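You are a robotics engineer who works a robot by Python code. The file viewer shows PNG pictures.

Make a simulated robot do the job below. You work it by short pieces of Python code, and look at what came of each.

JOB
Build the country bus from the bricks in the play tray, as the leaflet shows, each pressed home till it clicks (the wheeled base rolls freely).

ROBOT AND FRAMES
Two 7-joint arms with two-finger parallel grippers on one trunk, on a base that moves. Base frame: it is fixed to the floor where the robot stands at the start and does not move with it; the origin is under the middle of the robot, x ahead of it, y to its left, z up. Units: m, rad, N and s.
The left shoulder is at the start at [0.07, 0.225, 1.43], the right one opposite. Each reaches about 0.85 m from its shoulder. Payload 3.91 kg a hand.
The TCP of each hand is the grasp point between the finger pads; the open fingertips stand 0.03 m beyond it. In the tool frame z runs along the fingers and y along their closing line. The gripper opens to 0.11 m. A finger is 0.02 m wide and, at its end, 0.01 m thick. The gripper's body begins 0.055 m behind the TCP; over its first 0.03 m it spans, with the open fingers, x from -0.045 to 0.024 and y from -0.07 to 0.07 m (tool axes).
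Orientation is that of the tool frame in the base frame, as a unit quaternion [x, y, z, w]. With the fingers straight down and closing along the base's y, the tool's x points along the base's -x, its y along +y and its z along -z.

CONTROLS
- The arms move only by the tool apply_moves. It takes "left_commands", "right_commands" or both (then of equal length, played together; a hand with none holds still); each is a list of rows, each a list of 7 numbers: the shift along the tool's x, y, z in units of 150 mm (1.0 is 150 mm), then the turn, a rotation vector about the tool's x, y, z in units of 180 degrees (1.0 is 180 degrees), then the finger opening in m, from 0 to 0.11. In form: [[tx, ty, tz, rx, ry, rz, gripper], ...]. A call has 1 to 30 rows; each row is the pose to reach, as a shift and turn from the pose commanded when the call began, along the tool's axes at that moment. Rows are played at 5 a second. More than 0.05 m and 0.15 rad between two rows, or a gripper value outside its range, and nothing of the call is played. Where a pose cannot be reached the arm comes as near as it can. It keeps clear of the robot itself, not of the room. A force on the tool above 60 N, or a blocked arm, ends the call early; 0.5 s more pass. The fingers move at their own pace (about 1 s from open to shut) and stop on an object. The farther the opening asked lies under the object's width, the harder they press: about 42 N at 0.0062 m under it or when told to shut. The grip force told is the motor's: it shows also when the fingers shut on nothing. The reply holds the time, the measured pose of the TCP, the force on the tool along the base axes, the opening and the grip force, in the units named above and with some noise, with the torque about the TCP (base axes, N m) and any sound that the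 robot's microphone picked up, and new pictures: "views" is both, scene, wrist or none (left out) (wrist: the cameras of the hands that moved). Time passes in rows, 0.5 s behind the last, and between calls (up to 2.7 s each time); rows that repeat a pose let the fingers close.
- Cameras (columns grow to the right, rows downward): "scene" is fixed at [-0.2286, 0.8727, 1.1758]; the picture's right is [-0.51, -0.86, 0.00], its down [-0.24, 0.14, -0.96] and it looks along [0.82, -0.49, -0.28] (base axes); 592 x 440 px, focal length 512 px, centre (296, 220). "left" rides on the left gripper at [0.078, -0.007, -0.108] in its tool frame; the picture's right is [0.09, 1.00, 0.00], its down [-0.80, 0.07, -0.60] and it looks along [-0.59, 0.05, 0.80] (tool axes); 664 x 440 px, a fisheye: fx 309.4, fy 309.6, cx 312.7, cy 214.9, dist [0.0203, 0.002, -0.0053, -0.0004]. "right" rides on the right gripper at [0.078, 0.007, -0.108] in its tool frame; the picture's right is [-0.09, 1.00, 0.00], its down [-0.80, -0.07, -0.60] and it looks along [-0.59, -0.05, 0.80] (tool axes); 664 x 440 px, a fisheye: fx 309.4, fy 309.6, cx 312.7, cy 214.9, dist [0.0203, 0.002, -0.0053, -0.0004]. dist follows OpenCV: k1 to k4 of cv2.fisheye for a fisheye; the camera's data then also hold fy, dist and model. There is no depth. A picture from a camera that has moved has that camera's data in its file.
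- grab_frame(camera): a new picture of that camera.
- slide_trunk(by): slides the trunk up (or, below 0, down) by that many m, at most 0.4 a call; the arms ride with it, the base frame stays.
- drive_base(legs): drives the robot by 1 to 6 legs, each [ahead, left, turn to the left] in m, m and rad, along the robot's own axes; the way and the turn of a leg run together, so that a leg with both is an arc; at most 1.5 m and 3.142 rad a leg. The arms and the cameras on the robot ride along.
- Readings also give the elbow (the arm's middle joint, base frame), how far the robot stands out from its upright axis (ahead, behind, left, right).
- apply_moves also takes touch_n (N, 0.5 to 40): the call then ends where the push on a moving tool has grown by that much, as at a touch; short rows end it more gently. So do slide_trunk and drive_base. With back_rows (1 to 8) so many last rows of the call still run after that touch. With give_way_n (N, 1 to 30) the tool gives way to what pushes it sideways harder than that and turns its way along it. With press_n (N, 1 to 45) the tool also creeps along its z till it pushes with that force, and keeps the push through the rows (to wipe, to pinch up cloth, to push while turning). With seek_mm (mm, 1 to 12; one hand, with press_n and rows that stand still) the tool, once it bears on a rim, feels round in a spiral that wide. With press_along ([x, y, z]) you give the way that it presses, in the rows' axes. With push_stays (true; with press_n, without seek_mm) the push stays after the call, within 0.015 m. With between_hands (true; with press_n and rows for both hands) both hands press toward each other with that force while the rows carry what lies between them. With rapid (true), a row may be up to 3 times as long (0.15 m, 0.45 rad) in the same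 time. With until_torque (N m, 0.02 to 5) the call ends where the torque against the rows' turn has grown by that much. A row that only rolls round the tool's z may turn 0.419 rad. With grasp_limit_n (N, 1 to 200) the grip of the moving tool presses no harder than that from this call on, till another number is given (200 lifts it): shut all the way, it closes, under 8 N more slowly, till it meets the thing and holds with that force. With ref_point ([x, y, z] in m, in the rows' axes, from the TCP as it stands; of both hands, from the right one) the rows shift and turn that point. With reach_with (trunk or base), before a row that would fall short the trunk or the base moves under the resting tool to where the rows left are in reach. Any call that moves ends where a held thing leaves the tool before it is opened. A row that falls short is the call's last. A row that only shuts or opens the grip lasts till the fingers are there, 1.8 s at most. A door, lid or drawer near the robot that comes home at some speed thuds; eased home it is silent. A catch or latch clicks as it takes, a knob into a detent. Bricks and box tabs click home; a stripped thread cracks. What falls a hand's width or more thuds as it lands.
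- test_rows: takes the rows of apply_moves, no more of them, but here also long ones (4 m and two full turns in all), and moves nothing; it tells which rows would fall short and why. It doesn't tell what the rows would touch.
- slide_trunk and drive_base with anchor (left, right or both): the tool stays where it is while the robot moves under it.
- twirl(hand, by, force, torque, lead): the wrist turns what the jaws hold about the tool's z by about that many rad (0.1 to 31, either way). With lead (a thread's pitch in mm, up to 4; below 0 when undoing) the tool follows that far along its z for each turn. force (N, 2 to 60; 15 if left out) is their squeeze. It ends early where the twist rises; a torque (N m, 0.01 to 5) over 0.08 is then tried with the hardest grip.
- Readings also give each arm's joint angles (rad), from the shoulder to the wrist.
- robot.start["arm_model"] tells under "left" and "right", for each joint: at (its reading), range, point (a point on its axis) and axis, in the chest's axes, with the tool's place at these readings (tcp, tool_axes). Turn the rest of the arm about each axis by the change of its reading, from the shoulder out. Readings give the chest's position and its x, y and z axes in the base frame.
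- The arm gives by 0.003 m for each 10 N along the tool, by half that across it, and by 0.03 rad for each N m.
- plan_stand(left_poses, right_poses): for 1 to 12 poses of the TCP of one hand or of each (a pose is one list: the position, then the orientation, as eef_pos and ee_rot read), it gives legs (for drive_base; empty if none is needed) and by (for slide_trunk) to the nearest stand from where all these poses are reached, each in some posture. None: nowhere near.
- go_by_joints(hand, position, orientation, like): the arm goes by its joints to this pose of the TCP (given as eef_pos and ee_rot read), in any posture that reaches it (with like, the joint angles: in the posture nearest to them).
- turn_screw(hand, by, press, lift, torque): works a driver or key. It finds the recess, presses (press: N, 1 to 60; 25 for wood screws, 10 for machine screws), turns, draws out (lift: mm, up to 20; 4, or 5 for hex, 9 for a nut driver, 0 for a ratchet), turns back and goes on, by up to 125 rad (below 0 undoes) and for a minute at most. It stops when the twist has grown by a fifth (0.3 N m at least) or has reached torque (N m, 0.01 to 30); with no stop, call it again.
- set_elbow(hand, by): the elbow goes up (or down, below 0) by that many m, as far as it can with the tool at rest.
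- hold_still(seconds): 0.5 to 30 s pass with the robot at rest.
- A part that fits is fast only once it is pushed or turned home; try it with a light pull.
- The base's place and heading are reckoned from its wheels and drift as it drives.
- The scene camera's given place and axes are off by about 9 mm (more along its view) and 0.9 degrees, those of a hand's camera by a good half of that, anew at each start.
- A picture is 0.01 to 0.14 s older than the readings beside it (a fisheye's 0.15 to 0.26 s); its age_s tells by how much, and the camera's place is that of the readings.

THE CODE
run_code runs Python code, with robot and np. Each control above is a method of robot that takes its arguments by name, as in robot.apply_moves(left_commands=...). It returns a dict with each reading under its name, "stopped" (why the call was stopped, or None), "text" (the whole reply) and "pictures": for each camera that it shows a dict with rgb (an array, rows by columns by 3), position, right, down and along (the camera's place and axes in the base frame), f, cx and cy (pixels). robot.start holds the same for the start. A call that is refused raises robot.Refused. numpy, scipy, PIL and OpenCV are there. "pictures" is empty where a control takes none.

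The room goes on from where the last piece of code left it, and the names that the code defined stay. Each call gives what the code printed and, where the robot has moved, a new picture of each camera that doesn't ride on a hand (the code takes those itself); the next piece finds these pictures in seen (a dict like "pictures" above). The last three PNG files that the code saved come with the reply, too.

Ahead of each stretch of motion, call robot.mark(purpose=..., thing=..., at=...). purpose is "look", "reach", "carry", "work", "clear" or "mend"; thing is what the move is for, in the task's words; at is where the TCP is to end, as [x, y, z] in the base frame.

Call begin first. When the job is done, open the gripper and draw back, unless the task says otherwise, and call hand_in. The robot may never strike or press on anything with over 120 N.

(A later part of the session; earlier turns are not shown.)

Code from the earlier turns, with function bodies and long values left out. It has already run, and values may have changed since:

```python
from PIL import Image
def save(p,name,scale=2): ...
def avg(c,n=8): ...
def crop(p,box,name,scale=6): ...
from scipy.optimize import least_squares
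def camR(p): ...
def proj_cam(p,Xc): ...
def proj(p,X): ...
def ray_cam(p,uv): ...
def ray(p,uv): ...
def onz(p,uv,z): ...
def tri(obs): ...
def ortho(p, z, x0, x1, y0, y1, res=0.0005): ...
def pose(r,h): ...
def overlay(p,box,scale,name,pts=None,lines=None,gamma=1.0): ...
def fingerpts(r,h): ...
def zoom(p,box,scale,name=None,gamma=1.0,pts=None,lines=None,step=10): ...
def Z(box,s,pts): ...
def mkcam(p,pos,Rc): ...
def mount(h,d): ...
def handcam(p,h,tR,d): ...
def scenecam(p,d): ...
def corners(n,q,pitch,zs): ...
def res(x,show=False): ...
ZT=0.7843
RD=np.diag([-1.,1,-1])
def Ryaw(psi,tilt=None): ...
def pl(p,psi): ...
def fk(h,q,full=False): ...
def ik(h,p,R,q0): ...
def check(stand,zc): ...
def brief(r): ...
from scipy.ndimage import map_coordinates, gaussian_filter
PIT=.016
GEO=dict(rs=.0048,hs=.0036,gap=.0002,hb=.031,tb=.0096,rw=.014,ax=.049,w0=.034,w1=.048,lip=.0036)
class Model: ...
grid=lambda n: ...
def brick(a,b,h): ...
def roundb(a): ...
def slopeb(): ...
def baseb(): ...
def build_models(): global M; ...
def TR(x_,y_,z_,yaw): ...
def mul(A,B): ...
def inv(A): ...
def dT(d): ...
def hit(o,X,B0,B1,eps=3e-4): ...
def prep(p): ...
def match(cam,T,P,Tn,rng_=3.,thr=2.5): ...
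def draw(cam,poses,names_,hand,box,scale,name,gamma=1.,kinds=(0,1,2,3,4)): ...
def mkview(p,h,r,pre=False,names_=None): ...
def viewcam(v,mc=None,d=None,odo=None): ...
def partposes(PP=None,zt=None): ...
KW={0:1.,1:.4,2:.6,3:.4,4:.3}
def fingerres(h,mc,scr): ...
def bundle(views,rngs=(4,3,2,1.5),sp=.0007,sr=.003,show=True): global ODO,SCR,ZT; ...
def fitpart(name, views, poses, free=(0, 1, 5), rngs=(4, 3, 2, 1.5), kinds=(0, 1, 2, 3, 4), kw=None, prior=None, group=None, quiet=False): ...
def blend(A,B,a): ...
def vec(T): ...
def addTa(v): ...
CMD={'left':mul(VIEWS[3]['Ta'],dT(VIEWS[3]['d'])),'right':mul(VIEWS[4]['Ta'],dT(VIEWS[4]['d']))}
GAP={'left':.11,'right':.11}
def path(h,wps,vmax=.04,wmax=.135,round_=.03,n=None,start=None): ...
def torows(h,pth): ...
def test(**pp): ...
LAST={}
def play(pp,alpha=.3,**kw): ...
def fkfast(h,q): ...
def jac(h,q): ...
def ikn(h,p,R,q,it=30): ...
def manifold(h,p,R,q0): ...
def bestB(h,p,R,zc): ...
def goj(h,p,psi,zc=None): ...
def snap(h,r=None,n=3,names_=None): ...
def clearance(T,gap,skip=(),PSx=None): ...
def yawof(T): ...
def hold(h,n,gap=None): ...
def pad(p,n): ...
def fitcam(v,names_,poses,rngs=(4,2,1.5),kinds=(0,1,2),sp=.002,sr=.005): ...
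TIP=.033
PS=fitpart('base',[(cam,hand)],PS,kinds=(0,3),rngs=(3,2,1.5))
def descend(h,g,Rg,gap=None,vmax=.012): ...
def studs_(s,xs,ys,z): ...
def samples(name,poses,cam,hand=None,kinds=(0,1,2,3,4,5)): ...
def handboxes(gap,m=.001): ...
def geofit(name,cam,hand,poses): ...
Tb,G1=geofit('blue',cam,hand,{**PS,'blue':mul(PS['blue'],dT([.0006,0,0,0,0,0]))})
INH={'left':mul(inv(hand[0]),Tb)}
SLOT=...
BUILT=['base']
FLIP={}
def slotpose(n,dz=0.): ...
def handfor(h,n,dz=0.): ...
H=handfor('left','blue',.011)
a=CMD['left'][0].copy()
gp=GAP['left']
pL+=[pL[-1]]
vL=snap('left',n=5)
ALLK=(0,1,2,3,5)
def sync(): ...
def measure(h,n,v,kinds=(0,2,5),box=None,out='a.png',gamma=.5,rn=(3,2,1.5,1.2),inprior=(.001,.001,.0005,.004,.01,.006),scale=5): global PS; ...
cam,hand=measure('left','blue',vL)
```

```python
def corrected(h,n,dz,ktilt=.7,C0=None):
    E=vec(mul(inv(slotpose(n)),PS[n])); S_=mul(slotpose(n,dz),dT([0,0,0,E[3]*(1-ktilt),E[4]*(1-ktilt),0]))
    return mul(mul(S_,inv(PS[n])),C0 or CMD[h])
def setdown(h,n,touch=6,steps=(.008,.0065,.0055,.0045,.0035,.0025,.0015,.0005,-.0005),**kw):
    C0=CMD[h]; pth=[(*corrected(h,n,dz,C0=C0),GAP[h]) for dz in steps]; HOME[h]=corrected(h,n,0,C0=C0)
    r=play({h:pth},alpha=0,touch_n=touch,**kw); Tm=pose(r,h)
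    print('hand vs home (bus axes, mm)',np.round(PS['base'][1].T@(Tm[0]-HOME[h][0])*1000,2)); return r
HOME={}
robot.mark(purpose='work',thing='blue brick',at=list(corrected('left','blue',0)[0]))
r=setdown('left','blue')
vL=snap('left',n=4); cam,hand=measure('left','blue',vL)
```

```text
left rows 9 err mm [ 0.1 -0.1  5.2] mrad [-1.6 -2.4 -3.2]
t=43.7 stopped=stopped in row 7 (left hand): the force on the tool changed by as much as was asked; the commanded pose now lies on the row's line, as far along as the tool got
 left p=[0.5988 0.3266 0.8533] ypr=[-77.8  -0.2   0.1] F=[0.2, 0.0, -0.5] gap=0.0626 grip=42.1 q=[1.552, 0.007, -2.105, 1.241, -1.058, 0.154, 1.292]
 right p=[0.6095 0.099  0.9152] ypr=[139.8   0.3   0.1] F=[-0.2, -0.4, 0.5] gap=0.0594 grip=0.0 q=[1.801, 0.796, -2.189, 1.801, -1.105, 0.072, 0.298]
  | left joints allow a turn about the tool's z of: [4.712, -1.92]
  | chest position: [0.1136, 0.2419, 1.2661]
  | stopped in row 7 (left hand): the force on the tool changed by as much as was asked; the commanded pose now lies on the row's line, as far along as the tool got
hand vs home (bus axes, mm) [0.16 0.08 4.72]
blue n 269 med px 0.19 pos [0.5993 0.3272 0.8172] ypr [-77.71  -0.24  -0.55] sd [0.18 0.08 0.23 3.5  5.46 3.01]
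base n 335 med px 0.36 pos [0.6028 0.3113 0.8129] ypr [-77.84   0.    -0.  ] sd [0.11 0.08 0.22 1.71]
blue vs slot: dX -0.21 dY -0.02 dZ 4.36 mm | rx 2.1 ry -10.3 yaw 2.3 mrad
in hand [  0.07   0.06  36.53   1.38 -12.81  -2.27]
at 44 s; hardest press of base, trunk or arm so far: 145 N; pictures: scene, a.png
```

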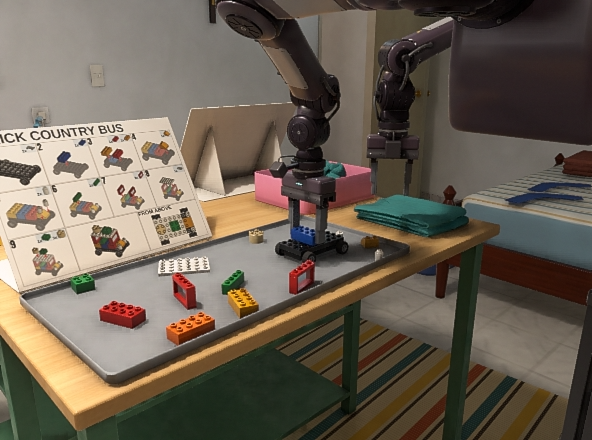

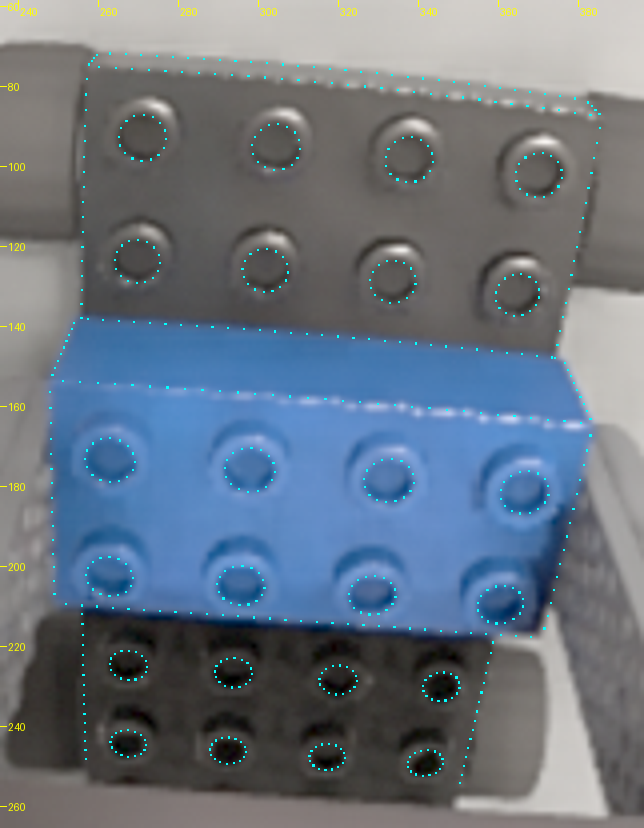

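```python
def press(h,n,F,rows=6,**kw):
    C0=CMD[h]; r=play({h:hold(h,rows)},alpha=0,press_n=F,**kw); Tm=pose(r,h)
    CMD[h]=(Tm[0],C0[1]); print('hand vs home (bus axes, mm)',np.round(PS['base'][1].T@(Tm[0]-HOME[h][0])*1000,2),'mean F',r.get(h+'_mean force'),'tq',r[h+'_torque']); return r
r=press('left','blue',30)
print(r['text'])
vL=snap('left',n=4); cam,hand=measure('left','blue',vL)
```

```text
left rows 6 err mm [ 0.3 -2.3 -3.4] mrad [-5.6 -0.6  2.8]
t=45.0 stopped=None
 left p=[0.5991 0.3243 0.8499] ypr=[-77.7  -0.3  -0.2] F=[-3.6, -0.6, 30.8] gap=0.0626 grip=41.9 q=[1.534, -0.002, -2.107, 1.211, -1.051, 0.157, 1.278]
 right p=[0.6073 0.0994 0.9157] ypr=[139.8   0.2   0.2] F=[0.5, -0.7, 0.6] gap=0.0594 grip=0.0 q=[1.798, 0.791, -2.19, 1.792, -1.101, 0.075, 0.295]
  | left joints allow a turn about the tool's z of: [4.538, -1.92]
  | chest position: [0.1091, 0.2397, 1.2662]
  | heard: click
hand vs home (bus axes, mm) [ 2.47 -0.11  1.32] mean F [-1.48, -0.1, 19.79] tq [-0.08, 0.25, -0.02]
time: 45.0
left_eef_pos: [0.5991, 0.3243, 0.8499]
left_ee_rot: [0.627, 0.779, 0.0, 0.003]
left_ft_force: [-3.6, -0.6, 30.8]
left_mean force: [-1.48, -0.1, 19.79]
left_torque: [-0.08, 0.25, -0.02]
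left_finger_gap: 0.0626
left_gripper_force: 41.9
left_joint angles: [1.534, -0.002, -2.107, 1.211, -1.051, 0.157, 1.278]
left_elbow: [0.4454, 0.5188, 1.242]
right_eef_pos: [0.6073, 0.0994, 0.9157]
right_ee_rot: [0.939, -0.344, -0.002, -0.001]
right_ft_force: [0.5, -0.7, 0.6]
right_mean force: [0.25, -0.03, 0.35]
right_torque: [0.02, -0.01, -0.03]
right_finger_gap: 0.0594
right_gripper_force: 0.0
right_joint angles: [1.798, 0.791, -2.19, 1.792, -1.101, 0.075, 0.295]
right_elbow: [0.4947, -0.1175, 1.301]
left joints allow a turn about the tool's z of: [4.538, -1.92]
trunk travel left (down, up): [-0.759, 0.181]
robot x, y, heading: [0.1224, 0.2448, 0.198]
stands out: [0.536, 0.268, 0.288, 0.508]
chest position: [0.1091, 0.2397, 1.2662]
chest axes: [[0.98, 0.1984, 0.0137], [-0.1985, 0.9801, 0.0012], [-0.0132, -0.0039, 0.9999]]
heard: click
hardest press of base, trunk or arm so far: 145 N
stops so far: 1
blue n 269 med px 0.21 pos [0.5992 0.3246 0.8136] ypr [-77.6   -0.29  -1.03] sd [0.18 0.09 0.23 3.51 5.43 3.02]
base n 296 med px 0.38 pos [0.6022 0.311  0.8132] ypr [-77.52   0.    -0.  ] sd [0.09 0.08 0.22 1.8 ]
blue vs slot: dX 2.09 dY 0.01 dZ 0.47 mm | rx 1.0 ry -18.6 yaw -1.4 mrad
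in hand [  0.05   0.04  36.42   1.95 -14.8   -2.41]
at 46 s; hardest press of base, trunk or arm so far: 145 N; pictures: scene, a.png
```

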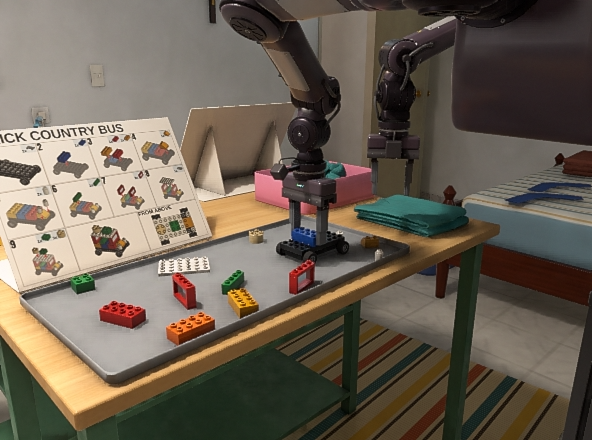

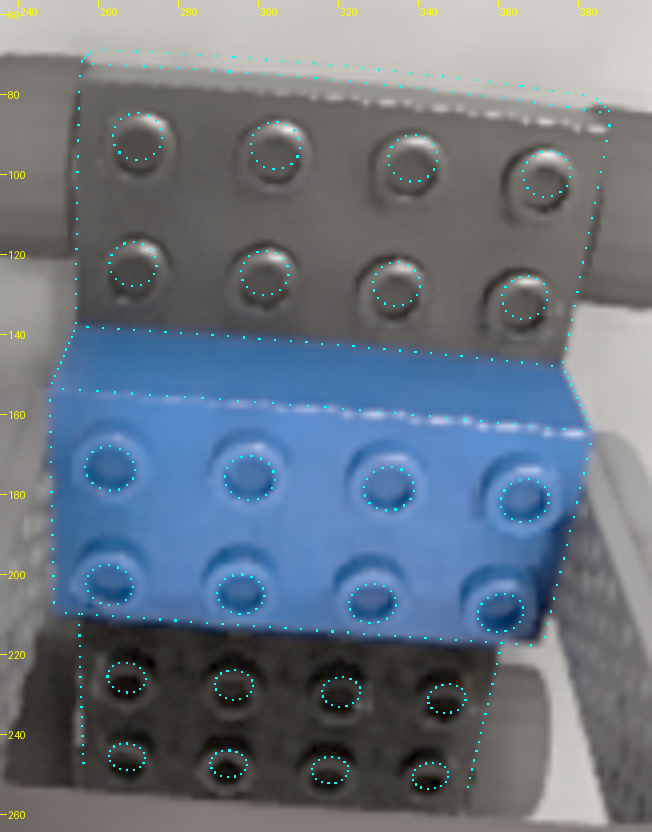

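```python
def coarse(cam,hand,names_,ref,poses,kinds,span=(.004,.003),step=.0005):
    G=prep(cam); gx=[np.gradient(gaussian_filter(g_,.6)) for g_ in G]; X=[];Tn_=[]
    for n in names_:
        P,Tn,K=samples(n,poses,cam,hand,kinds); X.append(poses[n][0]+P@poses[n][1].T); Tn_.append(Tn@poses[n][1].T)
    X=np.vstack(X);Tn_=np.vstack(Tn_); t=proj(cam,X+1e-4*Tn_)-proj(cam,X); t/=np.linalg.norm(t,axis=1,keepdims=True); nr=np.c_[-t[:,1],t[:,0]]; best=[]
    for dx in np.arange(-span[0],span[0]+1e-9,step):
        for dy in np.arange(-span[1],span[1]+1e-9,step):
            uv=proj(cam,X+poses[ref][1]@[dx,dy,0]); co=[uv[:,1],uv[:,0]]
            s=np.sqrt(sum((map_coordinates(g_[1],co,order=1)*nr[:,0]+map_coordinates(g_[0],co,order=1)*nr[:,1])**2 for g_ in gx))
            best.append((np.sqrt(np.minimum(s,40)).mean(),dx,dy))
    best.sort(reverse=True); return best[0]
def measure(h,n,v,kinds=(0,2,3,5),box=None,out='a.png',gamma=.5,rn=(2,1.5,1.2),inprior=(.001,.001,.0004,.003,.004,.004),scale=4,span=(.004,.003)):
    global PS
    cam,hand=viewcam(v); sync()
    if n: 
        PS[n]=mul(hand[0],INH[h])
        PS=fitpart(n,[(cam,hand)],PS,free=range(6),kinds=(0,1,2,5),rngs=(2,1.5,1.2),prior=inprior); INH[h]=mul(inv(hand[0]),PS[n])
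    s,dx,dy=coarse(cam,hand,BUILT,'base',PS,kinds,span); print('coarse',round(s,2),round(dx*1000,1),round(dy*1000,1))
    PS['base']=mul(PS['base'],dT([dx,dy,0,0,0,0])); sync()
    PS=fitpart('base',[(cam,hand)],PS,free=(0,1,2,5),kinds=kinds,rngs=rn,group=BUILT,prior=(.01,.01,.0005,1,1,.1))
    if n:
        E=vec(mul(inv(slotpose(n)),PS[n])); print('%s vs slot: dX %.2f dY %.2f dZ %.2f mm | rx %.1f ry %.1f yaw %.1f mrad'%(n,*(E*1000)))
        print('in hand',np.round(vec(mul(INH[h],(np.zeros(3),RD)))*1000,2) if INH[h][1][1,1]>0 else np.round(INH[h][0]*1000,2))
    if out: draw(cam,PS,BUILT+([n] if n else []),hand,box,scale,out,gamma,(0,1,2,5))
    return cam,hand
cam,hand=measure('left','blue',vL)
print(vL['Te'][0],vL['Tp'][0])
```

```text
blue n 269 med px 0.21 pos [0.5992 0.3246 0.8137] ypr [-77.6   -0.27  -1.04] sd [0.15 0.08 0.22 2.73 3.4  2.55]
coarse 2.91 2.0 0.0
base n 523 med px 0.33 pos [0.6026 0.3089 0.8132] ypr [-77.65   0.    -0.  ] sd [0.1  0.07 0.19 1.48]
blue vs slot: dX -0.02 dY 0.02 dZ 0.50 mm | rx 0.8 ry -18.8 yaw 0.9 mrad
in hand [  0.06   0.04  36.4    2.2  -15.03  -2.39]
[0.5991 0.3243 0.8499] [0.5989 0.325  0.8502]
at 46 s; hardest press of base, trunk or arm so far: 145 N; pictures: a.png
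```

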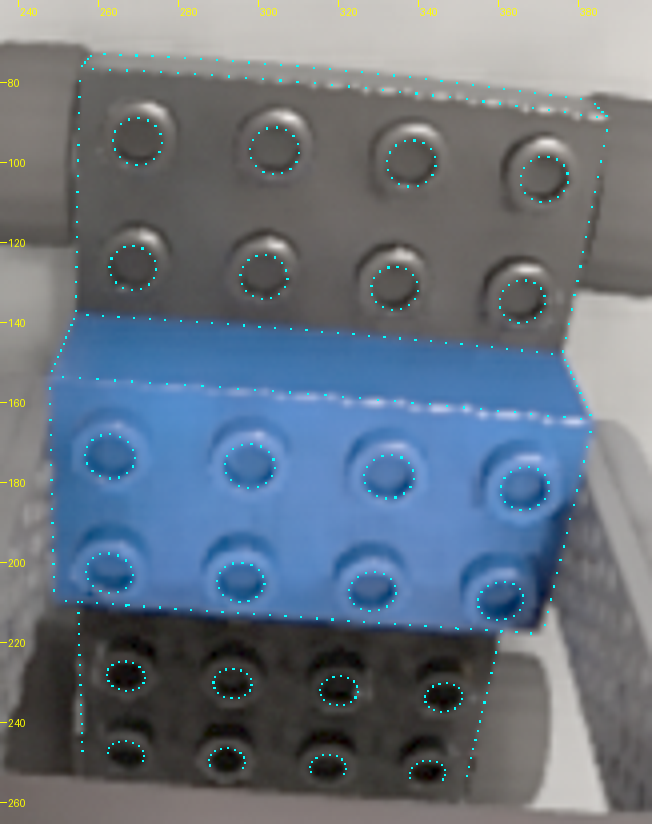

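```python
a,Ra=CMD['left']; gp=GAP['left']
robot.mark(purpose='work',thing='blue brick',at=list(a+[0,0,.004]))
r=play({'left':[(a+[0,0,.002],Ra,gp),(a+[0,0,.004],Ra,gp),(a+[0,0,.004],Ra,gp)]},alpha=1)
print(r.get('left_mean force'))
vL=snap('left',n=4); cam,hand=viewcam(vL)
d_=np.abs(vL['p']['f32'].mean(2)-cam['f32'].mean(2))
PSb=dict(PS); PS['base']=mul(mul(hand[0],INH['left']),inv(TR(*SLOT['blue'],0)))
PS['base']=TR(*PS['base'][0],yawof(PS['base']))
cam,hand=measure('left','blue',vL,inprior=(.001,.001,.0004,.001,.001,.004))
```

```text
left rows 3 err mm [ 0.   0.5 -4.1] mrad [-5.9  2.2  2.8]
t=46.6 stopped=None
 left p=[0.5991 0.3248 0.8498] ypr=[-77.7  -0.1  -0.2] F=[-0.8, -0.9, 19.8] gap=0.0626 grip=41.6 q=[1.538, 0.002, -2.105, 1.22, -1.052, 0.154, 1.279]
 right p=[0.6094 0.0998 0.9163] ypr=[139.8   0.2   0.2] F=[0.6, -0.2, -0.3] gap=0.0594 grip=0.1 q=[1.799, 0.792, -2.189, 1.794, -1.103, 0.075, 0.297]
  | left joints allow a turn about the tool's z of: [4.538, -1.92]
  | chest position: [0.1092, 0.2413, 1.264]
None
blue n 238 med px 0.20 pos [0.5989 0.3255 0.814 ] ypr [-77.59  -0.11  -1.03] sd [0.14 0.07 0.22 0.99 0.99 2.45]
coarse 3.02 -0.5 0.0
base n 516 med px 0.32 pos [0.6023 0.31   0.8138] ypr [-77.65   0.    -0.  ] sd [0.1  0.07 0.19 1.53]
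blue vs slot: dX 0.12 dY 0.02 dZ 0.25 mm | rx -2.0 ry -18.0 yaw 1.0 mrad
in hand [ -0.     0.04  36.45   2.22 -15.1   -2.47]
at 47 s; hardest press of base, trunk or arm so far: 145 N; pictures: scene, a.png
```

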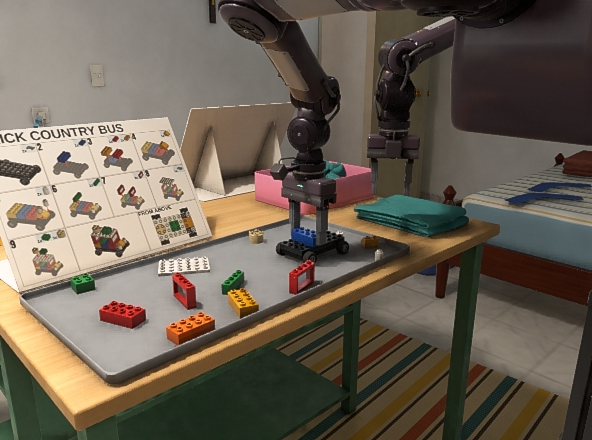

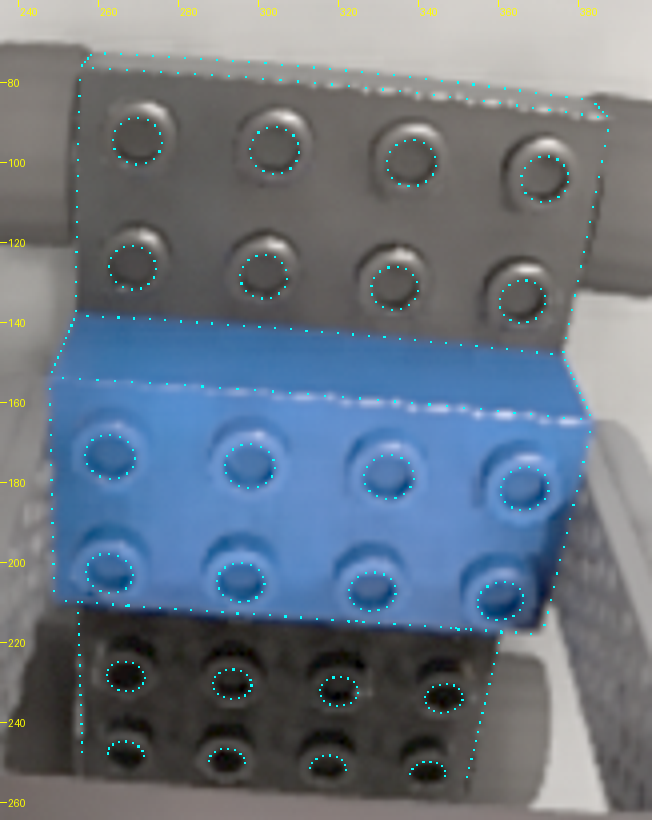

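```python
KZ=.00036
CMD['left']=(np.array([HOME['left'][0][0],HOME['left'][0][1],.8498-KZ*19.8]),Ra)
a=CMD['left'][0].copy()
r=play({'left':[(a+[0,0,.005],Ra,gp),(a+[0,0,.0105],Ra,gp),(a+[0,0,.0105],Ra,gp)]},alpha=.5)
vL=snap('left',n=4); cam,hand=viewcam(vL)
PS['base']=mul(mul(hand[0],INH['left']),inv(TR(*SLOT['blue'],0)))
PS['base']=TR(*PS['base'][0],yawof(PS['base']))
cam,hand=measure('left','blue',vL,inprior=(.001,.001,.0004,.001,.001,.004))
```

```text
left rows 3 err mm [ 0.2  1.6 -2.1] mrad [2.5 3.1 0. ]
t=48.7 stopped=None
 left p=[0.5989 0.3283 0.8511] ypr=[-77.8  -0.1   0.3] F=[0.0, -0.2, -0.6] gap=0.0626 grip=41.9 q=[1.543, 0.009, -2.101, 1.237, -1.063, 0.147, 1.285]
 right p=[0.6098 0.0997 0.9165] ypr=[139.8   0.2   0.2] F=[0.3, 0.6, -0.4] gap=0.0594 grip=0.0 q=[1.803, 0.798, -2.189, 1.803, -1.105, 0.072, 0.298]
  | left joints allow a turn about the tool's z of: [4.712, -1.92]
  | chest position: [0.1125, 0.2401, 1.2659]
blue n 262 med px 0.20 pos [0.599  0.3279 0.8155] ypr [-77.68  -0.09  -0.59] sd [0.13 0.07 0.22 0.99 0.99 2.44]
coarse 2.99 -0.5 0.0
base n 522 med px 0.39 pos [0.6024 0.3123 0.815 ] ypr [-77.75   0.    -0.  ] sd [0.1  0.07 0.2  1.52]
blue vs slot: dX -0.01 dY -0.00 dZ 0.54 mm | rx -0.7 ry -10.4 yaw 1.2 mrad
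in hand [  0.03   0.03  36.41   2.24 -15.13  -2.11]
at 49 s; hardest press of base, trunk or arm so far: 145 N; pictures: scene, a.png
```

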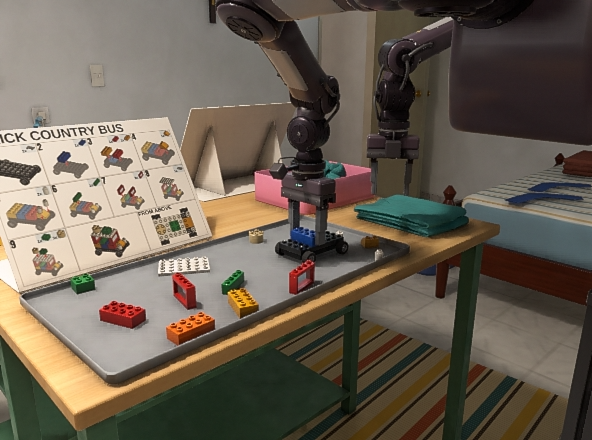

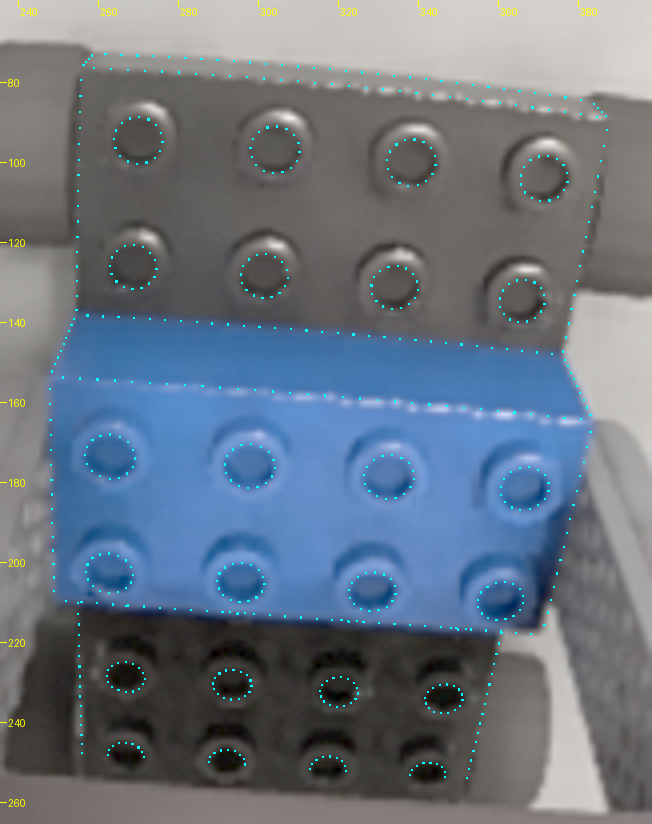

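```python
def leave(h,dz0,gap_open,tgt,Rt,gap_t,ztrav,rise=.04,vmax=.035):
    """ease by dz0, open, rise straight, travel, and come down to tgt"""
    a,Ra=CMD[h]; a=a+[0,0,dz0]; p=[]
    if abs(dz0)>.006: p+=[(CMD[h][0]+[0,0,dz0/2],Ra,GAP[h])]
    if abs(dz0)>1e-4: p+=[(a,Ra,GAP[h])]*(2 if abs(dz0)>.003 else 1)
    p+=[(a,Ra,gap_open)]; g0=GAP[h]; GAP[h]=gap_open
    up=np.array([a[0],a[1],a[2]+rise]); p1=[(a+[0,0,rise*s],Ra,gap_open) for s in(.08,.3,.62)]
    tgt=np.array(tgt,float); d=tgt-a; d[2]=0; L=np.linalg.norm(d); zt=max(ztrav,up[2]+.005)
    w=[(np.array([a[0],a[1],zt+.008]),Ra,gap_open),(np.array([tgt[0],tgt[1],max(zt,tgt[2])]),Rt,gap_t)]
    if tgt[2]<zt-1e-4: w.append((tgt,Rt,gap_t))
    p2=path(h,w,vmax=vmax,round_=.03,start=(p1[-1][0],Ra)); GAP[h]=g0
    return p+p1+p2
def lookpart(h,n,ref=None,out='a.png',kinds=(0,1,2,5),scale=5):
    global PS
    v=snap(h); cam,hand=viewcam(v); T0=PS[n]
    s,dx,dy=coarse(cam,hand,[n],n,PS,(0,2),(.004,.004)); PS[n]=mul(PS[n],dT([dx,dy,0,0,0,0]))
    PS=fitpart(n,[(cam,hand)],PS,kinds=kinds,rngs=(2.5,2,1.5),free=(0,1) if n.startswith('wh') else (0,1,5))
    print('moved by',np.round((PS[n][0]-T0[0])*1000,1),'hand-cmd',np.round((hand[0][0]-CMD[h][0])*1000,1))
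    if out: draw(cam,PS,[n],hand,None,scale,out,.7,(0,1,2,5))
    return v,cam,hand
BUILT.append('blue'); PS['base']=TR(PS['base'][0][0],PS['base'][0][1],.8127,yawof(PS['base'])); sync()
CMD['left']=(hand[0][0].copy(),CMD['left'][1])
g=PS['red'][0]+[0,0,.078]; Rg=Ryaw(yawof(PS['red']))
pL=leave('left',-.0015,.08,g,Rg,.08,.90)
test(left=pL)
robot.mark(purpose='reach',thing='red brick',at=list(g))
r=play({'left':pL})
v,cam,hand=lookpart('left','red')
g=PS['red'][0]+[0,0,TIP+.003]; Rg=Ryaw(yawof(PS['red'])); print(clearance((g,Rg),.08))
```

```text
every row is in reach
left rows 21 err mm [-2.2 -1.1 -0.1] mrad [-1.8  0.9  2.1]
t=54.4 stopped=None
 left p=[0.5099 0.7208 0.8597] ypr=[-55.2   0.1  -0.1] F=[0.0, 0.1, -0.4] gap=0.0797 grip=0.1 q=[1.611, 0.991, -2.152, 1.45, -1.038, 0.091, 0.883]
 right p=[0.6087 0.1009 0.9154] ypr=[139.8   0.3   0.1] F=[-0.2, 0.4, 0.2] gap=0.0594 grip=0.1 q=[1.796, 0.794, -2.192, 1.796, -1.098, 0.07, 0.297]
  | left joints allow a turn about the tool's z of: [4.014, -2.269]
  | chest position: [0.1118, 0.2432, 1.2685]
red n 268 med px 0.24 pos [0.5129 0.7206 0.7818] ypr [-55.51   0.    -0.  ] sd [0.07 0.08 3.64]
moved by [ 0.8 -1.3  0. ] hand-cmd [-1.5 -0.4 -0.1]
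{'red': np.float64(8.4)}
at 54 s; hardest press of base, trunk or arm so far: 145 N; pictures: scene, a.png
```

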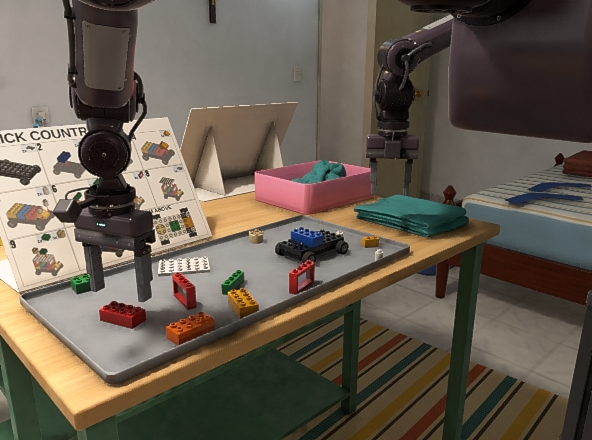

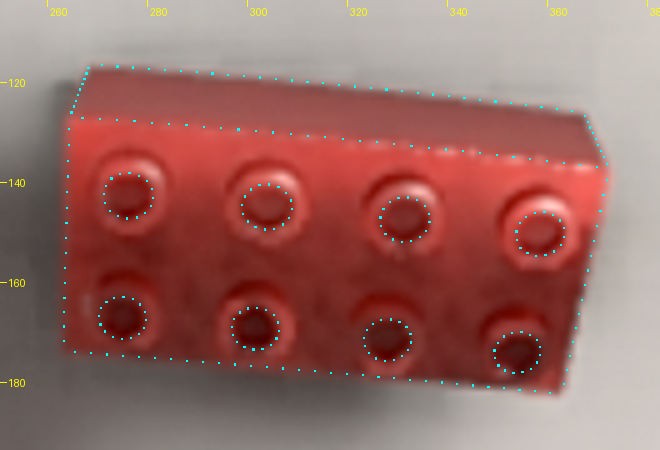

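```python
def grasp(h,n,hand,tipz=.003,psi=None,off=(0,0),shut=None,width=.0636,lim=200,out='a.png',vmax=.012):
    global PS
    CMD[h]=blend(CMD[h],hand[0],.7)
    Rg=Ryaw(yawof(PS[n]) if psi is None else psi); g=PS[n][0]+[0,0,TIP+tipz]-Rg@[off[0],off[1],0]
    print('clear',clearance((g,Rg),GAP[h]))
    p=descend(h,g,Rg,vmax=vmax)+[(g,Rg,GAP[h])]+[(g,Rg,max(0,width-.018) if shut is None else shut)]
    robot.mark(purpose='reach',thing=THING[n],at=list(g))
    r=play({h:p},grasp_limit_n=lim)
    v=snap(h,n=4); cam,hand=viewcam(v); T0=PS[n]
    s,dx,dy=coarse(cam,hand,[n],n,PS,(0,2,5),(.003,.003)); PS[n]=mul(PS[n],dT([dx,dy,0,0,0,0]))
    PS=fitpart(n,[(cam,hand)],PS,kinds=(0,1,2,5),rngs=(2,1.5,1.2),free=(0,1,2) if n.startswith('wh') else (0,1,2,5),prior=(.01,.01,.0006,1,1,.1))
    INH[h]=mul(inv(hand[0]),PS[n]); print('moved by',np.round((PS[n][0]-T0[0])*1000,1),'in hand',np.round(INH[h][0]*1000,2),'axes',np.round(INH[h][1],3).tolist())
    draw(cam,PS,[n],hand,(200,100,440,260),4,out,.6,(0,1,2,5)); return r
THING=dict(blue='blue brick',red='red brick',yellow='yellow brick',slope='yellow slope brick',wh1='white round brick',wh2='white round brick',green14='green 1x4 brick',win1='red window',win2='red window',plate='white roof plate',green22='green 2x2 brick',tan='tan round brick')
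r=grasp('left','red',hand)
```

```text
clear {'red': np.float64(8.4)}
left rows 8 err mm [-0.2 -0.2 -1.4] mrad [-2.7 -0.8 -3.1]
t=56.6 stopped=None
 left p=[0.5127 0.7204 0.8164] ypr=[-55.7  -0.   -0.2] F=[-0.1, 0.0, 0.1] gap=0.0627 grip=42.1 q=[1.499, 0.932, -2.152, 1.356, -0.944, 0.093, 0.866]
 right p=[0.6088 0.1008 0.9154] ypr=[139.8   0.3   0.1] F=[0.1, 0.4, 0.2] gap=0.0594 grip=0.1 q=[1.796, 0.794, -2.192, 1.796, -1.098, 0.07, 0.297]
  | left joints allow a turn about the tool's z of: [4.014, -2.269]
  | chest position: [0.112, 0.2432, 1.2685]
red n 266 med px 0.24 pos [0.5123 0.7209 0.782 ] ypr [-55.51   0.    -0.  ] sd [0.15 0.07 0.24 3.14]
moved by [-0.5  0.4  0.2] in hand [ 0.75  0.   35.27] axes [[-1.0, 0.002, -0.002], [0.002, 1.0, -0.001], [0.002, -0.001, -1.0]]
at 57 s; hardest press of base, trunk or arm so far: 145 N; pictures: scene, a.png
```

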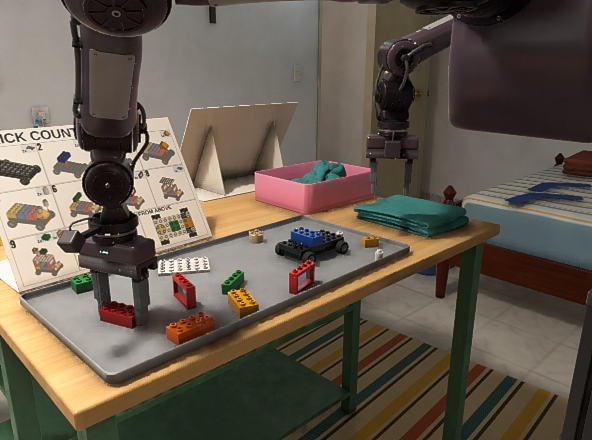

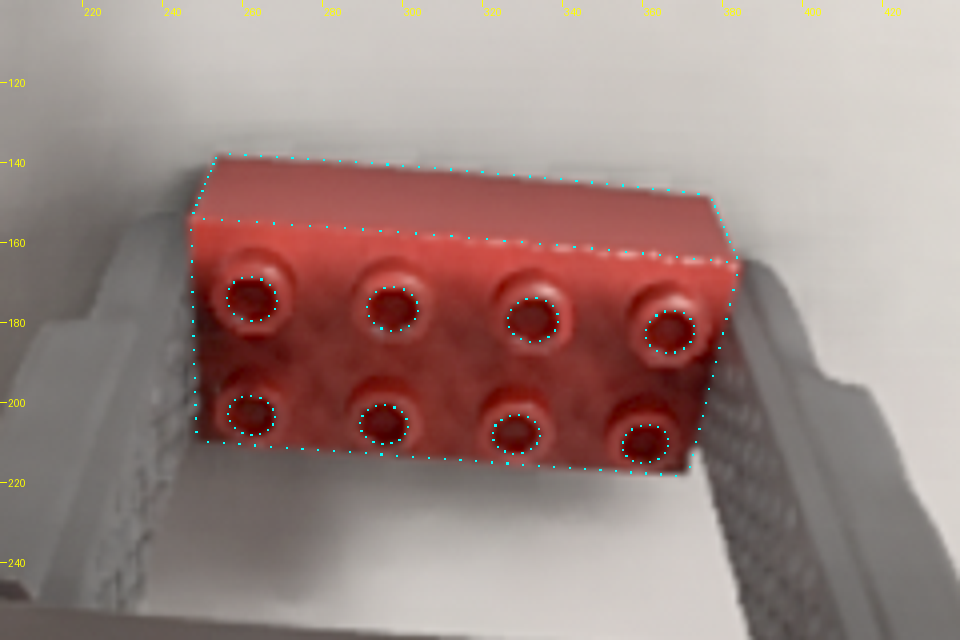

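```python
def carry(h,n,dz,dxy=(0,0),ztrav=.905,vmax=.035,lift=.03,check=True,wmax=.125,via=None):
    S_=mul(PS['base'],TR(SLOT[n][0]+dxy[0],SLOT[n][1]+dxy[1],SLOT[n][2]+dz,FLIP.get(n,0))); H=mul(S_,inv(INH[h]))
    a,Ra=CMD[h]; gp=GAP[h]; zt=max(ztrav,H[0][2]+.012)
    p1=[(a+[0,0,lift*s],Ra,gp) for s in(.1,.4,.85)]
    w=[(np.array([a[0],a[1],zt]),Ra,gp)]+([] if via is None else [(np.array(v_[0]),v_[1],gp) for v_ in via])+[(np.array([H[0][0],H[0][1],zt]),H[1],gp),(H[0],H[1],gp)]
    p=p1+path(h,w,vmax=vmax,wmax=wmax,round_=.03,start=(p1[-1][0],Ra)); p+=[p[-1]]
    t=test(**{h:p})
    if 'every row is in reach' not in t['text']: raise Exception('not in reach')
    robot.mark(purpose='carry',thing=THING[n],at=list(H[0]))
    return play({h:p})
r=carry('left','red',.032,(.003,0))
vL=snap('left',n=4); cam,hand=measure('left','red',vL,inprior=(.001,.001,.0004,.001,.001,.004),span=(.006,.003))
```

```text
every row is in reach
left rows 21 err mm [1.  0.6 1. ] mrad [ 4.6 -0.  -2.1]
t=61.3 stopped=None
 left p=[0.6076 0.2937 0.881 ] ypr=[-78.    0.    0.2] F=[0.0, 0.2, -1.8] gap=0.0627 grip=41.8 q=[1.506, -0.058, -1.965, 1.138, -1.192, 0.112, 1.239]
 right p=[0.6106 0.1006 0.9153] ypr=[139.8   0.2   0.2] F=[0.2, -0.3, 0.4] gap=0.0594 grip=0.0 q=[1.791, 0.792, -2.192, 1.794, -1.094, 0.066, 0.297]
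  | left joints allow a turn about the tool's z of: [4.712, -1.92]
  | chest position: [0.1134, 0.2415, 1.2696]
red n 268 med px 0.20 pos [0.6066 0.2943 0.8456] ypr [-77.84   0.09   0.29] sd [0.14 0.07 0.22 0.99 0.99 2.52]
coarse 3.75 0.5 0.0
base n 754 med px 0.37 pos [0.602  0.3121 0.8145] ypr [-78.32   0.    -0.  ] sd [0.06 0.06 0.2  1.65]
red vs slot: dX 2.40 dY 0.95 dZ 31.11 mm | rx -0.4 ry 5.2 yaw 8.4 mrad
in hand [ 0.7   0.09 35.32 -0.68  1.54 -2.19]
at 61 s; hardest press of base, trunk or arm so far: 145 N; pictures: scene, a.png
```

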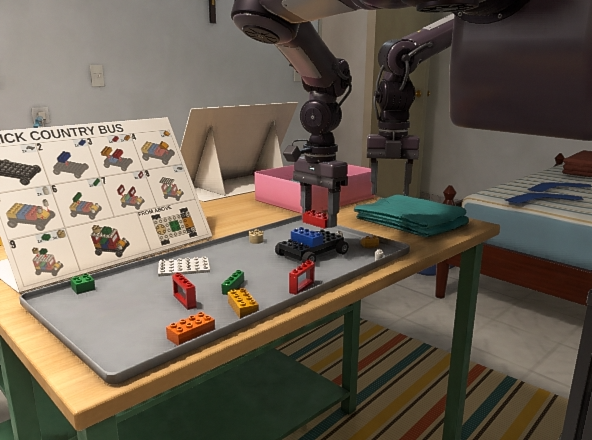

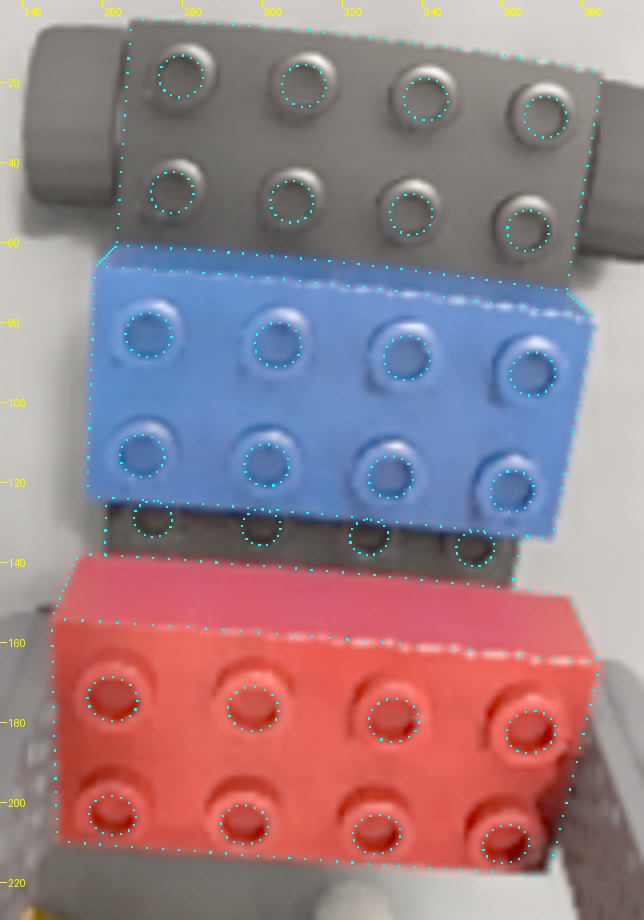

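```python
def setdown(h,n,off=(0,0),touch=5,zend=.0005,ktilt=.6,fin=(0,0),**kw):
    C0=CMD[h]; E=vec(mul(inv(slotpose(n)),PS[n])); z0=E[2]; zs=[]
    z=z0-.002
    while z>.0095: zs.append(z); z-=min(.005,max(.002,(z-.007)/2))
    zs+=[q for q in(.008,.0068,.0057,.0047,.0037,.0027,.0017,.0007,-.0003) if q<z0-.0004 and q>=zend-.001]
    pth=[]
    for z in zs:
        k=np.clip((z-.0068)/(.016-.0068),0,1); T=corrected(h,n,z,ktilt,C0); pth.append((T[0]+PS['base'][1]@[off[0]*k+fin[0],off[1]*k+fin[1],0],T[1],GAP[h]))
    HOME[h]=corrected(h,n,0,ktilt,C0); HOME[h]=(HOME[h][0]+PS['base'][1]@[fin[0],fin[1],0],HOME[h][1])
    robot.mark(purpose='work',thing=THING[n],at=list(HOME[h][0]))
    r=play({h:pth},alpha=0,touch_n=touch,**kw); Tm=pose(r,h)
    if r['stopped']: CMD[h]=(np.r_[HOME[h][0][:2],Tm[0][2]],HOME[h][1])
    print('hand vs home (bus axes, mm)',np.round(PS['base'][1].T@(Tm[0]-HOME[h][0])*1000,2)); return r
IP=(.001,.001,.0004,.001,.001,.004)
r=setdown('left','red',off=(.0018,0))
vL=snap('left',n=4); cam,hand=measure('left','red',vL,inprior=IP)
```

```text
left rows 14 err mm [ 0.1 -0.4  3.9] mrad [6.2 0.8 6.9]
t=64.3 stopped=stopped in row 13 (left hand): the force on the tool changed by as much as was asked; the commanded pose now lies on the row's line, as far along as the tool got
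 left p=[0.6055 0.2951 0.8528] ypr=[-78.    0.    0.2] F=[-0.2, -0.1, 0.5] gap=0.0627 grip=42.1 q=[1.454, -0.073, -1.991, 1.089, -1.154, 0.093, 1.215]
 right p=[0.6107 0.1008 0.9153] ypr=[139.8   0.3   0.1] F=[-0.7, -0.7, -0.4] gap=0.0594 grip=0.0 q=[1.791, 0.791, -2.192, 1.794, -1.094, 0.066, 0.297]
  | left joints allow a turn about the tool's z of: [4.712, -1.92]
  | chest position: [0.1134, 0.2418, 1.2696]
  | stopped in row 13 (left hand): the force on the tool changed by as much as was asked; the commanded pose now lies on the row's line, as far along as the tool got
hand vs home (bus axes, mm) [ 0.41 -0.01  3.63]
red n 227 med px 0.21 pos [0.6062 0.2959 0.8185] ypr [-77.84  -0.     0.2 ] sd [0.15 0.07 0.23 0.99 0.99 2.53]
coarse 3.98 -0.5 0.0
base n 809 med px 0.39 pos [0.6021 0.3127 0.8144] ypr [-77.77   0.    -0.  ] sd [0.05 0.05 0.13 1.13]
red vs slot: dX 1.35 dY 0.46 dZ 4.15 mm | rx 0.8 ry 3.5 yaw -1.3 mrad
in hand [ 0.75  0.09 35.26 -0.67  1.33 -2.12]
at 64 s; hardest press of base, trunk or arm so far: 145 N; pictures: scene, a.png
```

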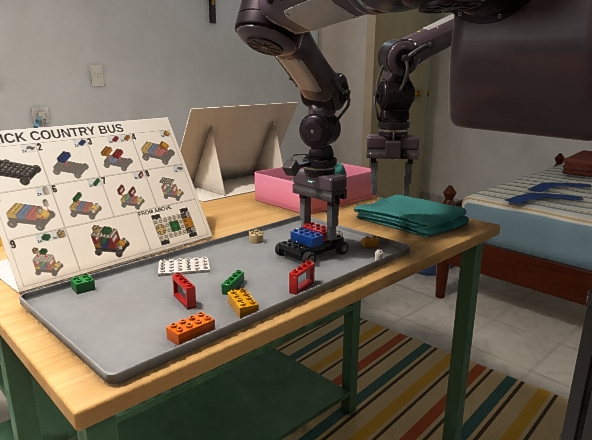

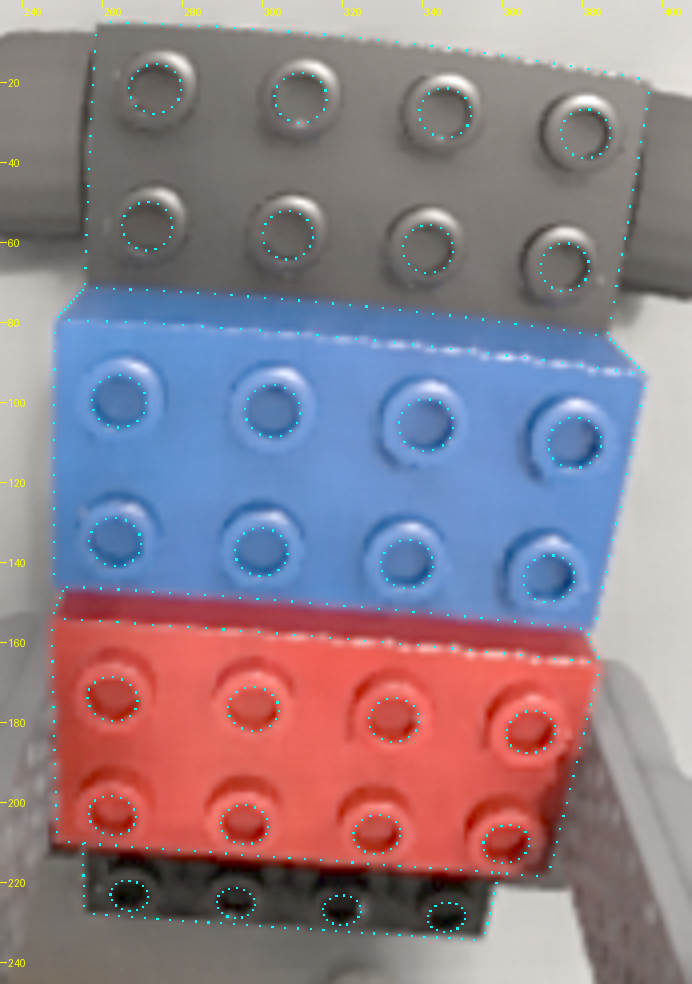

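```python
def nudge(h,n,dz=.0048,k=1.):
    C0=CMD[h]; T=corrected(h,n,dz,0.,C0); T=(np.r_[C0[0][:2]+k*(T[0][:2]-C0[0][:2]),T[0][2]],T[1])
    HOME[h]=(T[0]-[0,0,dz],T[1])
    return play({h:[(np.r_[C0[0][:2]*.6+T[0][:2]*.4,T[0][2]],T[1],GAP[h]),(T[0],T[1],GAP[h])]},alpha=0)
r=nudge('left','red')
vL=snap('left',n=4); cam,hand=measure('left','red',vL,inprior=IP)
```

```text
left rows 2 err mm [1.6 0.1 0. ] mrad [6.2 0.8 5.7]
t=64.8 stopped=None
 left p=[0.6063 0.2968 0.8535] ypr=[-78.    0.    0.2] F=[-0.5, 0.0, 0.1] gap=0.0627 grip=41.7 q=[1.457, -0.066, -1.99, 1.098, -1.155, 0.089, 1.216]
 right p=[0.6108 0.1008 0.9154] ypr=[139.8   0.3   0.1] F=[-0.3, -1.8, 0.2] gap=0.0594 grip=0.0 q=[1.792, 0.792, -2.192, 1.794, -1.094, 0.066, 0.297]
  | left joints allow a turn about the tool's z of: [4.712, -1.92]
  | chest position: [0.1135, 0.2418, 1.2696]
red n 226 med px 0.21 pos [0.6054 0.297  0.8191] ypr [-77.82  -0.01   0.23] sd [0.15 0.07 0.23 0.99 0.99 2.53]
coarse 3.95 -1.0 -0.5
base n 812 med px 0.39 pos [0.6013 0.3136 0.8146] ypr [-77.73   0.    -0.  ] sd [0.05 0.05 0.13 1.12]
red vs slot: dX 1.08 dY 0.48 dZ 4.50 mm | rx 0.9 ry 3.9 yaw -1.6 mrad
in hand [ 0.77  0.08 35.23 -0.64  1.13 -2.01]
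at 65 s; hardest press of base, trunk or arm so far: 145 N; pictures: scene, a.png
```

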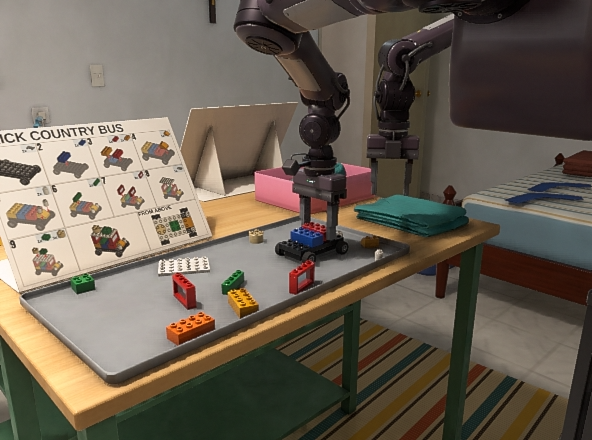

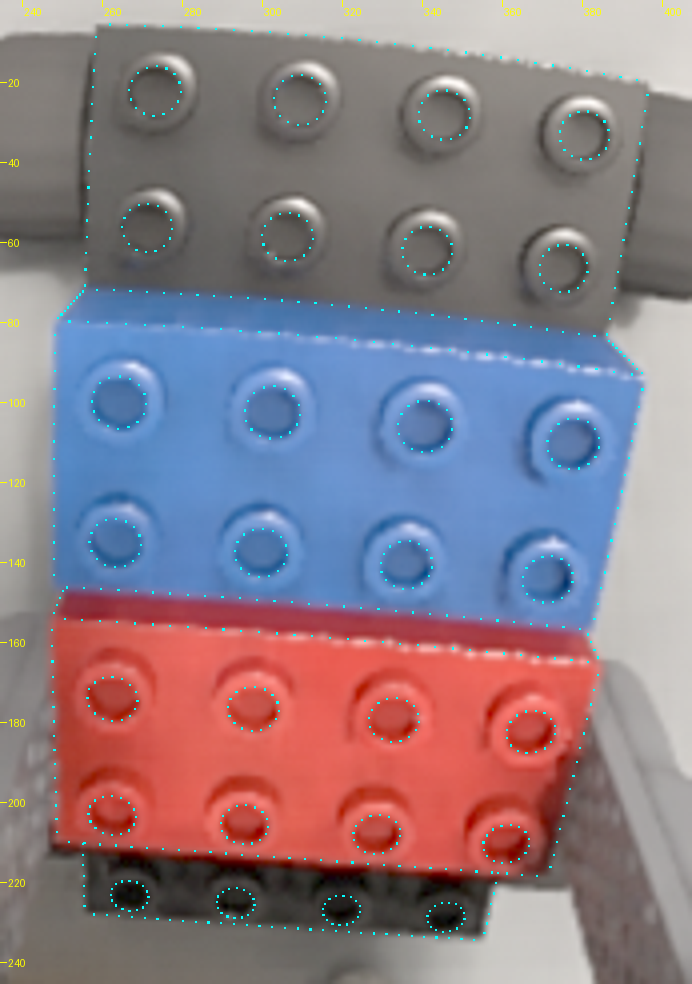

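```python
def press(h,n,F,rows=6,**kw):
    C0=CMD[h]; robot.mark(purpose='work',thing=THING[n],at=list(HOME[h][0]))
    r=play({h:hold(h,rows)},alpha=0,press_n=F,**kw); Tm=pose(r,h); Fz=r[h+'_ft_force'][2]
    CMD[h]=(np.r_[C0[0][:2],Tm[0][2]-.00041*max(Fz,0)],C0[1]); LAST['Fz']=Fz
    print('sank mm %.2f'%((C0[0][2]-Tm[0][2])*1000),'hand vs home (bus axes, mm)',np.round(PS['base'][1].T@(Tm[0]-HOME[h][0])*1000,2),'mean F',r.get(h+'_mean force'),'tq',r[h+'_torque']); return r
CMD['left']=(pose(r,'left')[0],CMD['left'][1])
r=press('left','red',24)
vL=snap('left',n=4); cam,hand=measure('left','red',vL,inprior=IP)
```

```text
left rows 6 err mm [-0.4 -1.4 -4.6] mrad [0.6 0.3 8.5]
t=66.5 stopped=None
 left p=[0.6059 0.2954 0.8489] ypr=[-77.8  -0.   -0.2] F=[-0.8, -1.0, 22.7] gap=0.0627 grip=42.2 q=[1.44, -0.082, -1.995, 1.061, -1.147, 0.094, 1.203]
 right p=[0.6086 0.1002 0.9156] ypr=[139.8   0.2   0.2] F=[-0.3, 0.4, -0.4] gap=0.0594 grip=0.0 q=[1.789, 0.787, -2.192, 1.787, -1.093, 0.068, 0.295]
  | left joints allow a turn about the tool's z of: [4.712, -2.094]
  | chest position: [0.1099, 0.2398, 1.2705]
  | heard: click
sank mm 4.60 hand vs home (bus axes, mm) [1.55 0.91 0.25] mean F [-1.33, -0.24, 17.64] tq [0.1, 0.34, 0.0]
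red n 220 med px 0.22 pos [0.6062 0.2958 0.8137] ypr [-77.73  -0.04   0.01] sd [0.15 0.07 0.24 0.99 0.99 2.48]
coarse 3.91 2.0 1.0
base n 778 med px 0.36 pos [0.6028 0.3114 0.8138] ypr [-77.74   0.    -0.  ] sd [0.06 0.04 0.13 1.09]
red vs slot: dX -0.06 dY 0.04 dZ -0.04 mm | rx 0.7 ry 0.0 yaw 0.1 mrad
in hand [ 0.75  0.07 35.22 -0.63  0.94 -1.6 ]
at 67 s; hardest press of base, trunk or arm so far: 145 N; pictures: scene, a.png
```

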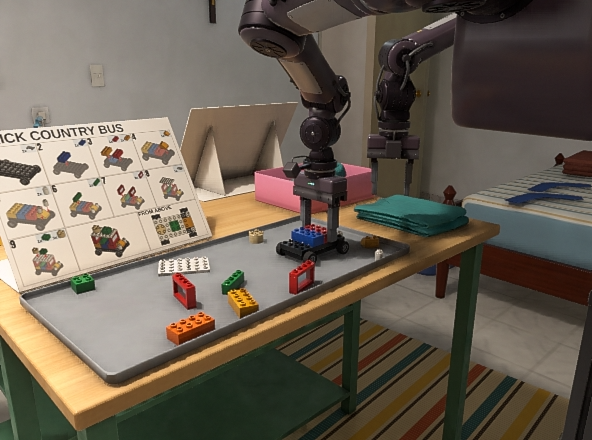

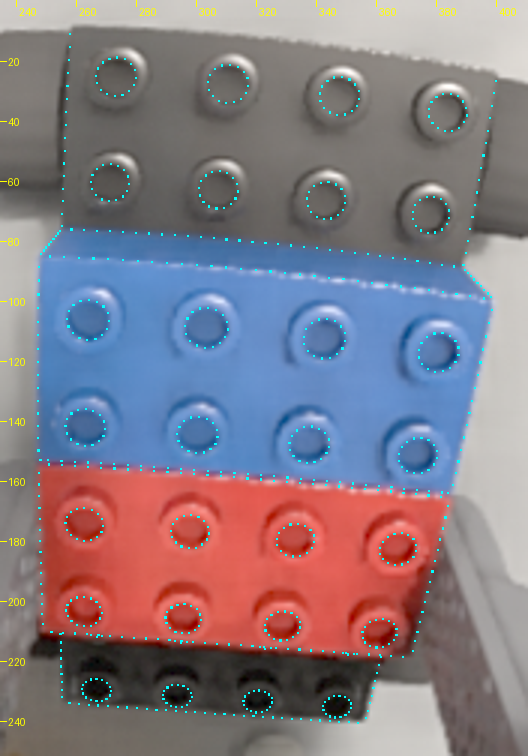

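```python
BUILT.append('red'); sync()
g=PS['yellow'][0]+[0,0,.078]; Rg=Ryaw(yawof(PS['yellow']))
pL=leave('left',.00041*LAST['Fz'],.08,g,Rg,.073,.895)
test(left=pL)
robot.mark(purpose='reach',thing='yellow brick',at=list(g))
r=play({'left':pL})
v,cam,hand=lookpart('left','yellow')
Image.fromarray(ortho(cam,ZT+.001,.38,.53,.49,.61,.0002)).save('b.png')
save(v['p'],'c.png')
```

```text
every row is in reach
left rows 19 err mm [-1.2 -1.2 -1.1] mrad [ 2.8 -0.2  1.9]
t=71.7 stopped=None
 left p=[0.4515 0.5444 0.8587] ypr=[-97.3  -0.    0.2] F=[0.0, 0.0, -0.4] gap=0.0733 grip=0.0 q=[1.623, 0.873, -2.176, 1.946, -1.035, -0.155, 0.691]
 right p=[0.6101 0.1018 0.9151] ypr=[139.8   0.3   0.1] F=[-0.4, 0.6, 0.6] gap=0.0594 grip=0.1 q=[1.796, 0.794, -2.192, 1.794, -1.098, 0.07, 0.297]
  | left joints allow a turn about the tool's z of: [3.84, -2.269]
  | chest position: [0.1118, 0.2419, 1.2687]
yellow n 269 med px 0.20 pos [0.4528 0.5449 0.7818] ypr [-97.37   0.    -0.  ] sd [0.07 0.08 3.51]
moved by [ 0.1 -0.7  0. ] hand-cmd [-0.9 -0.9 -0.3]
at 72 s; hardest press of base, trunk or arm so far: 145 N; pictures: scene, a.png, b.png, c.png
```

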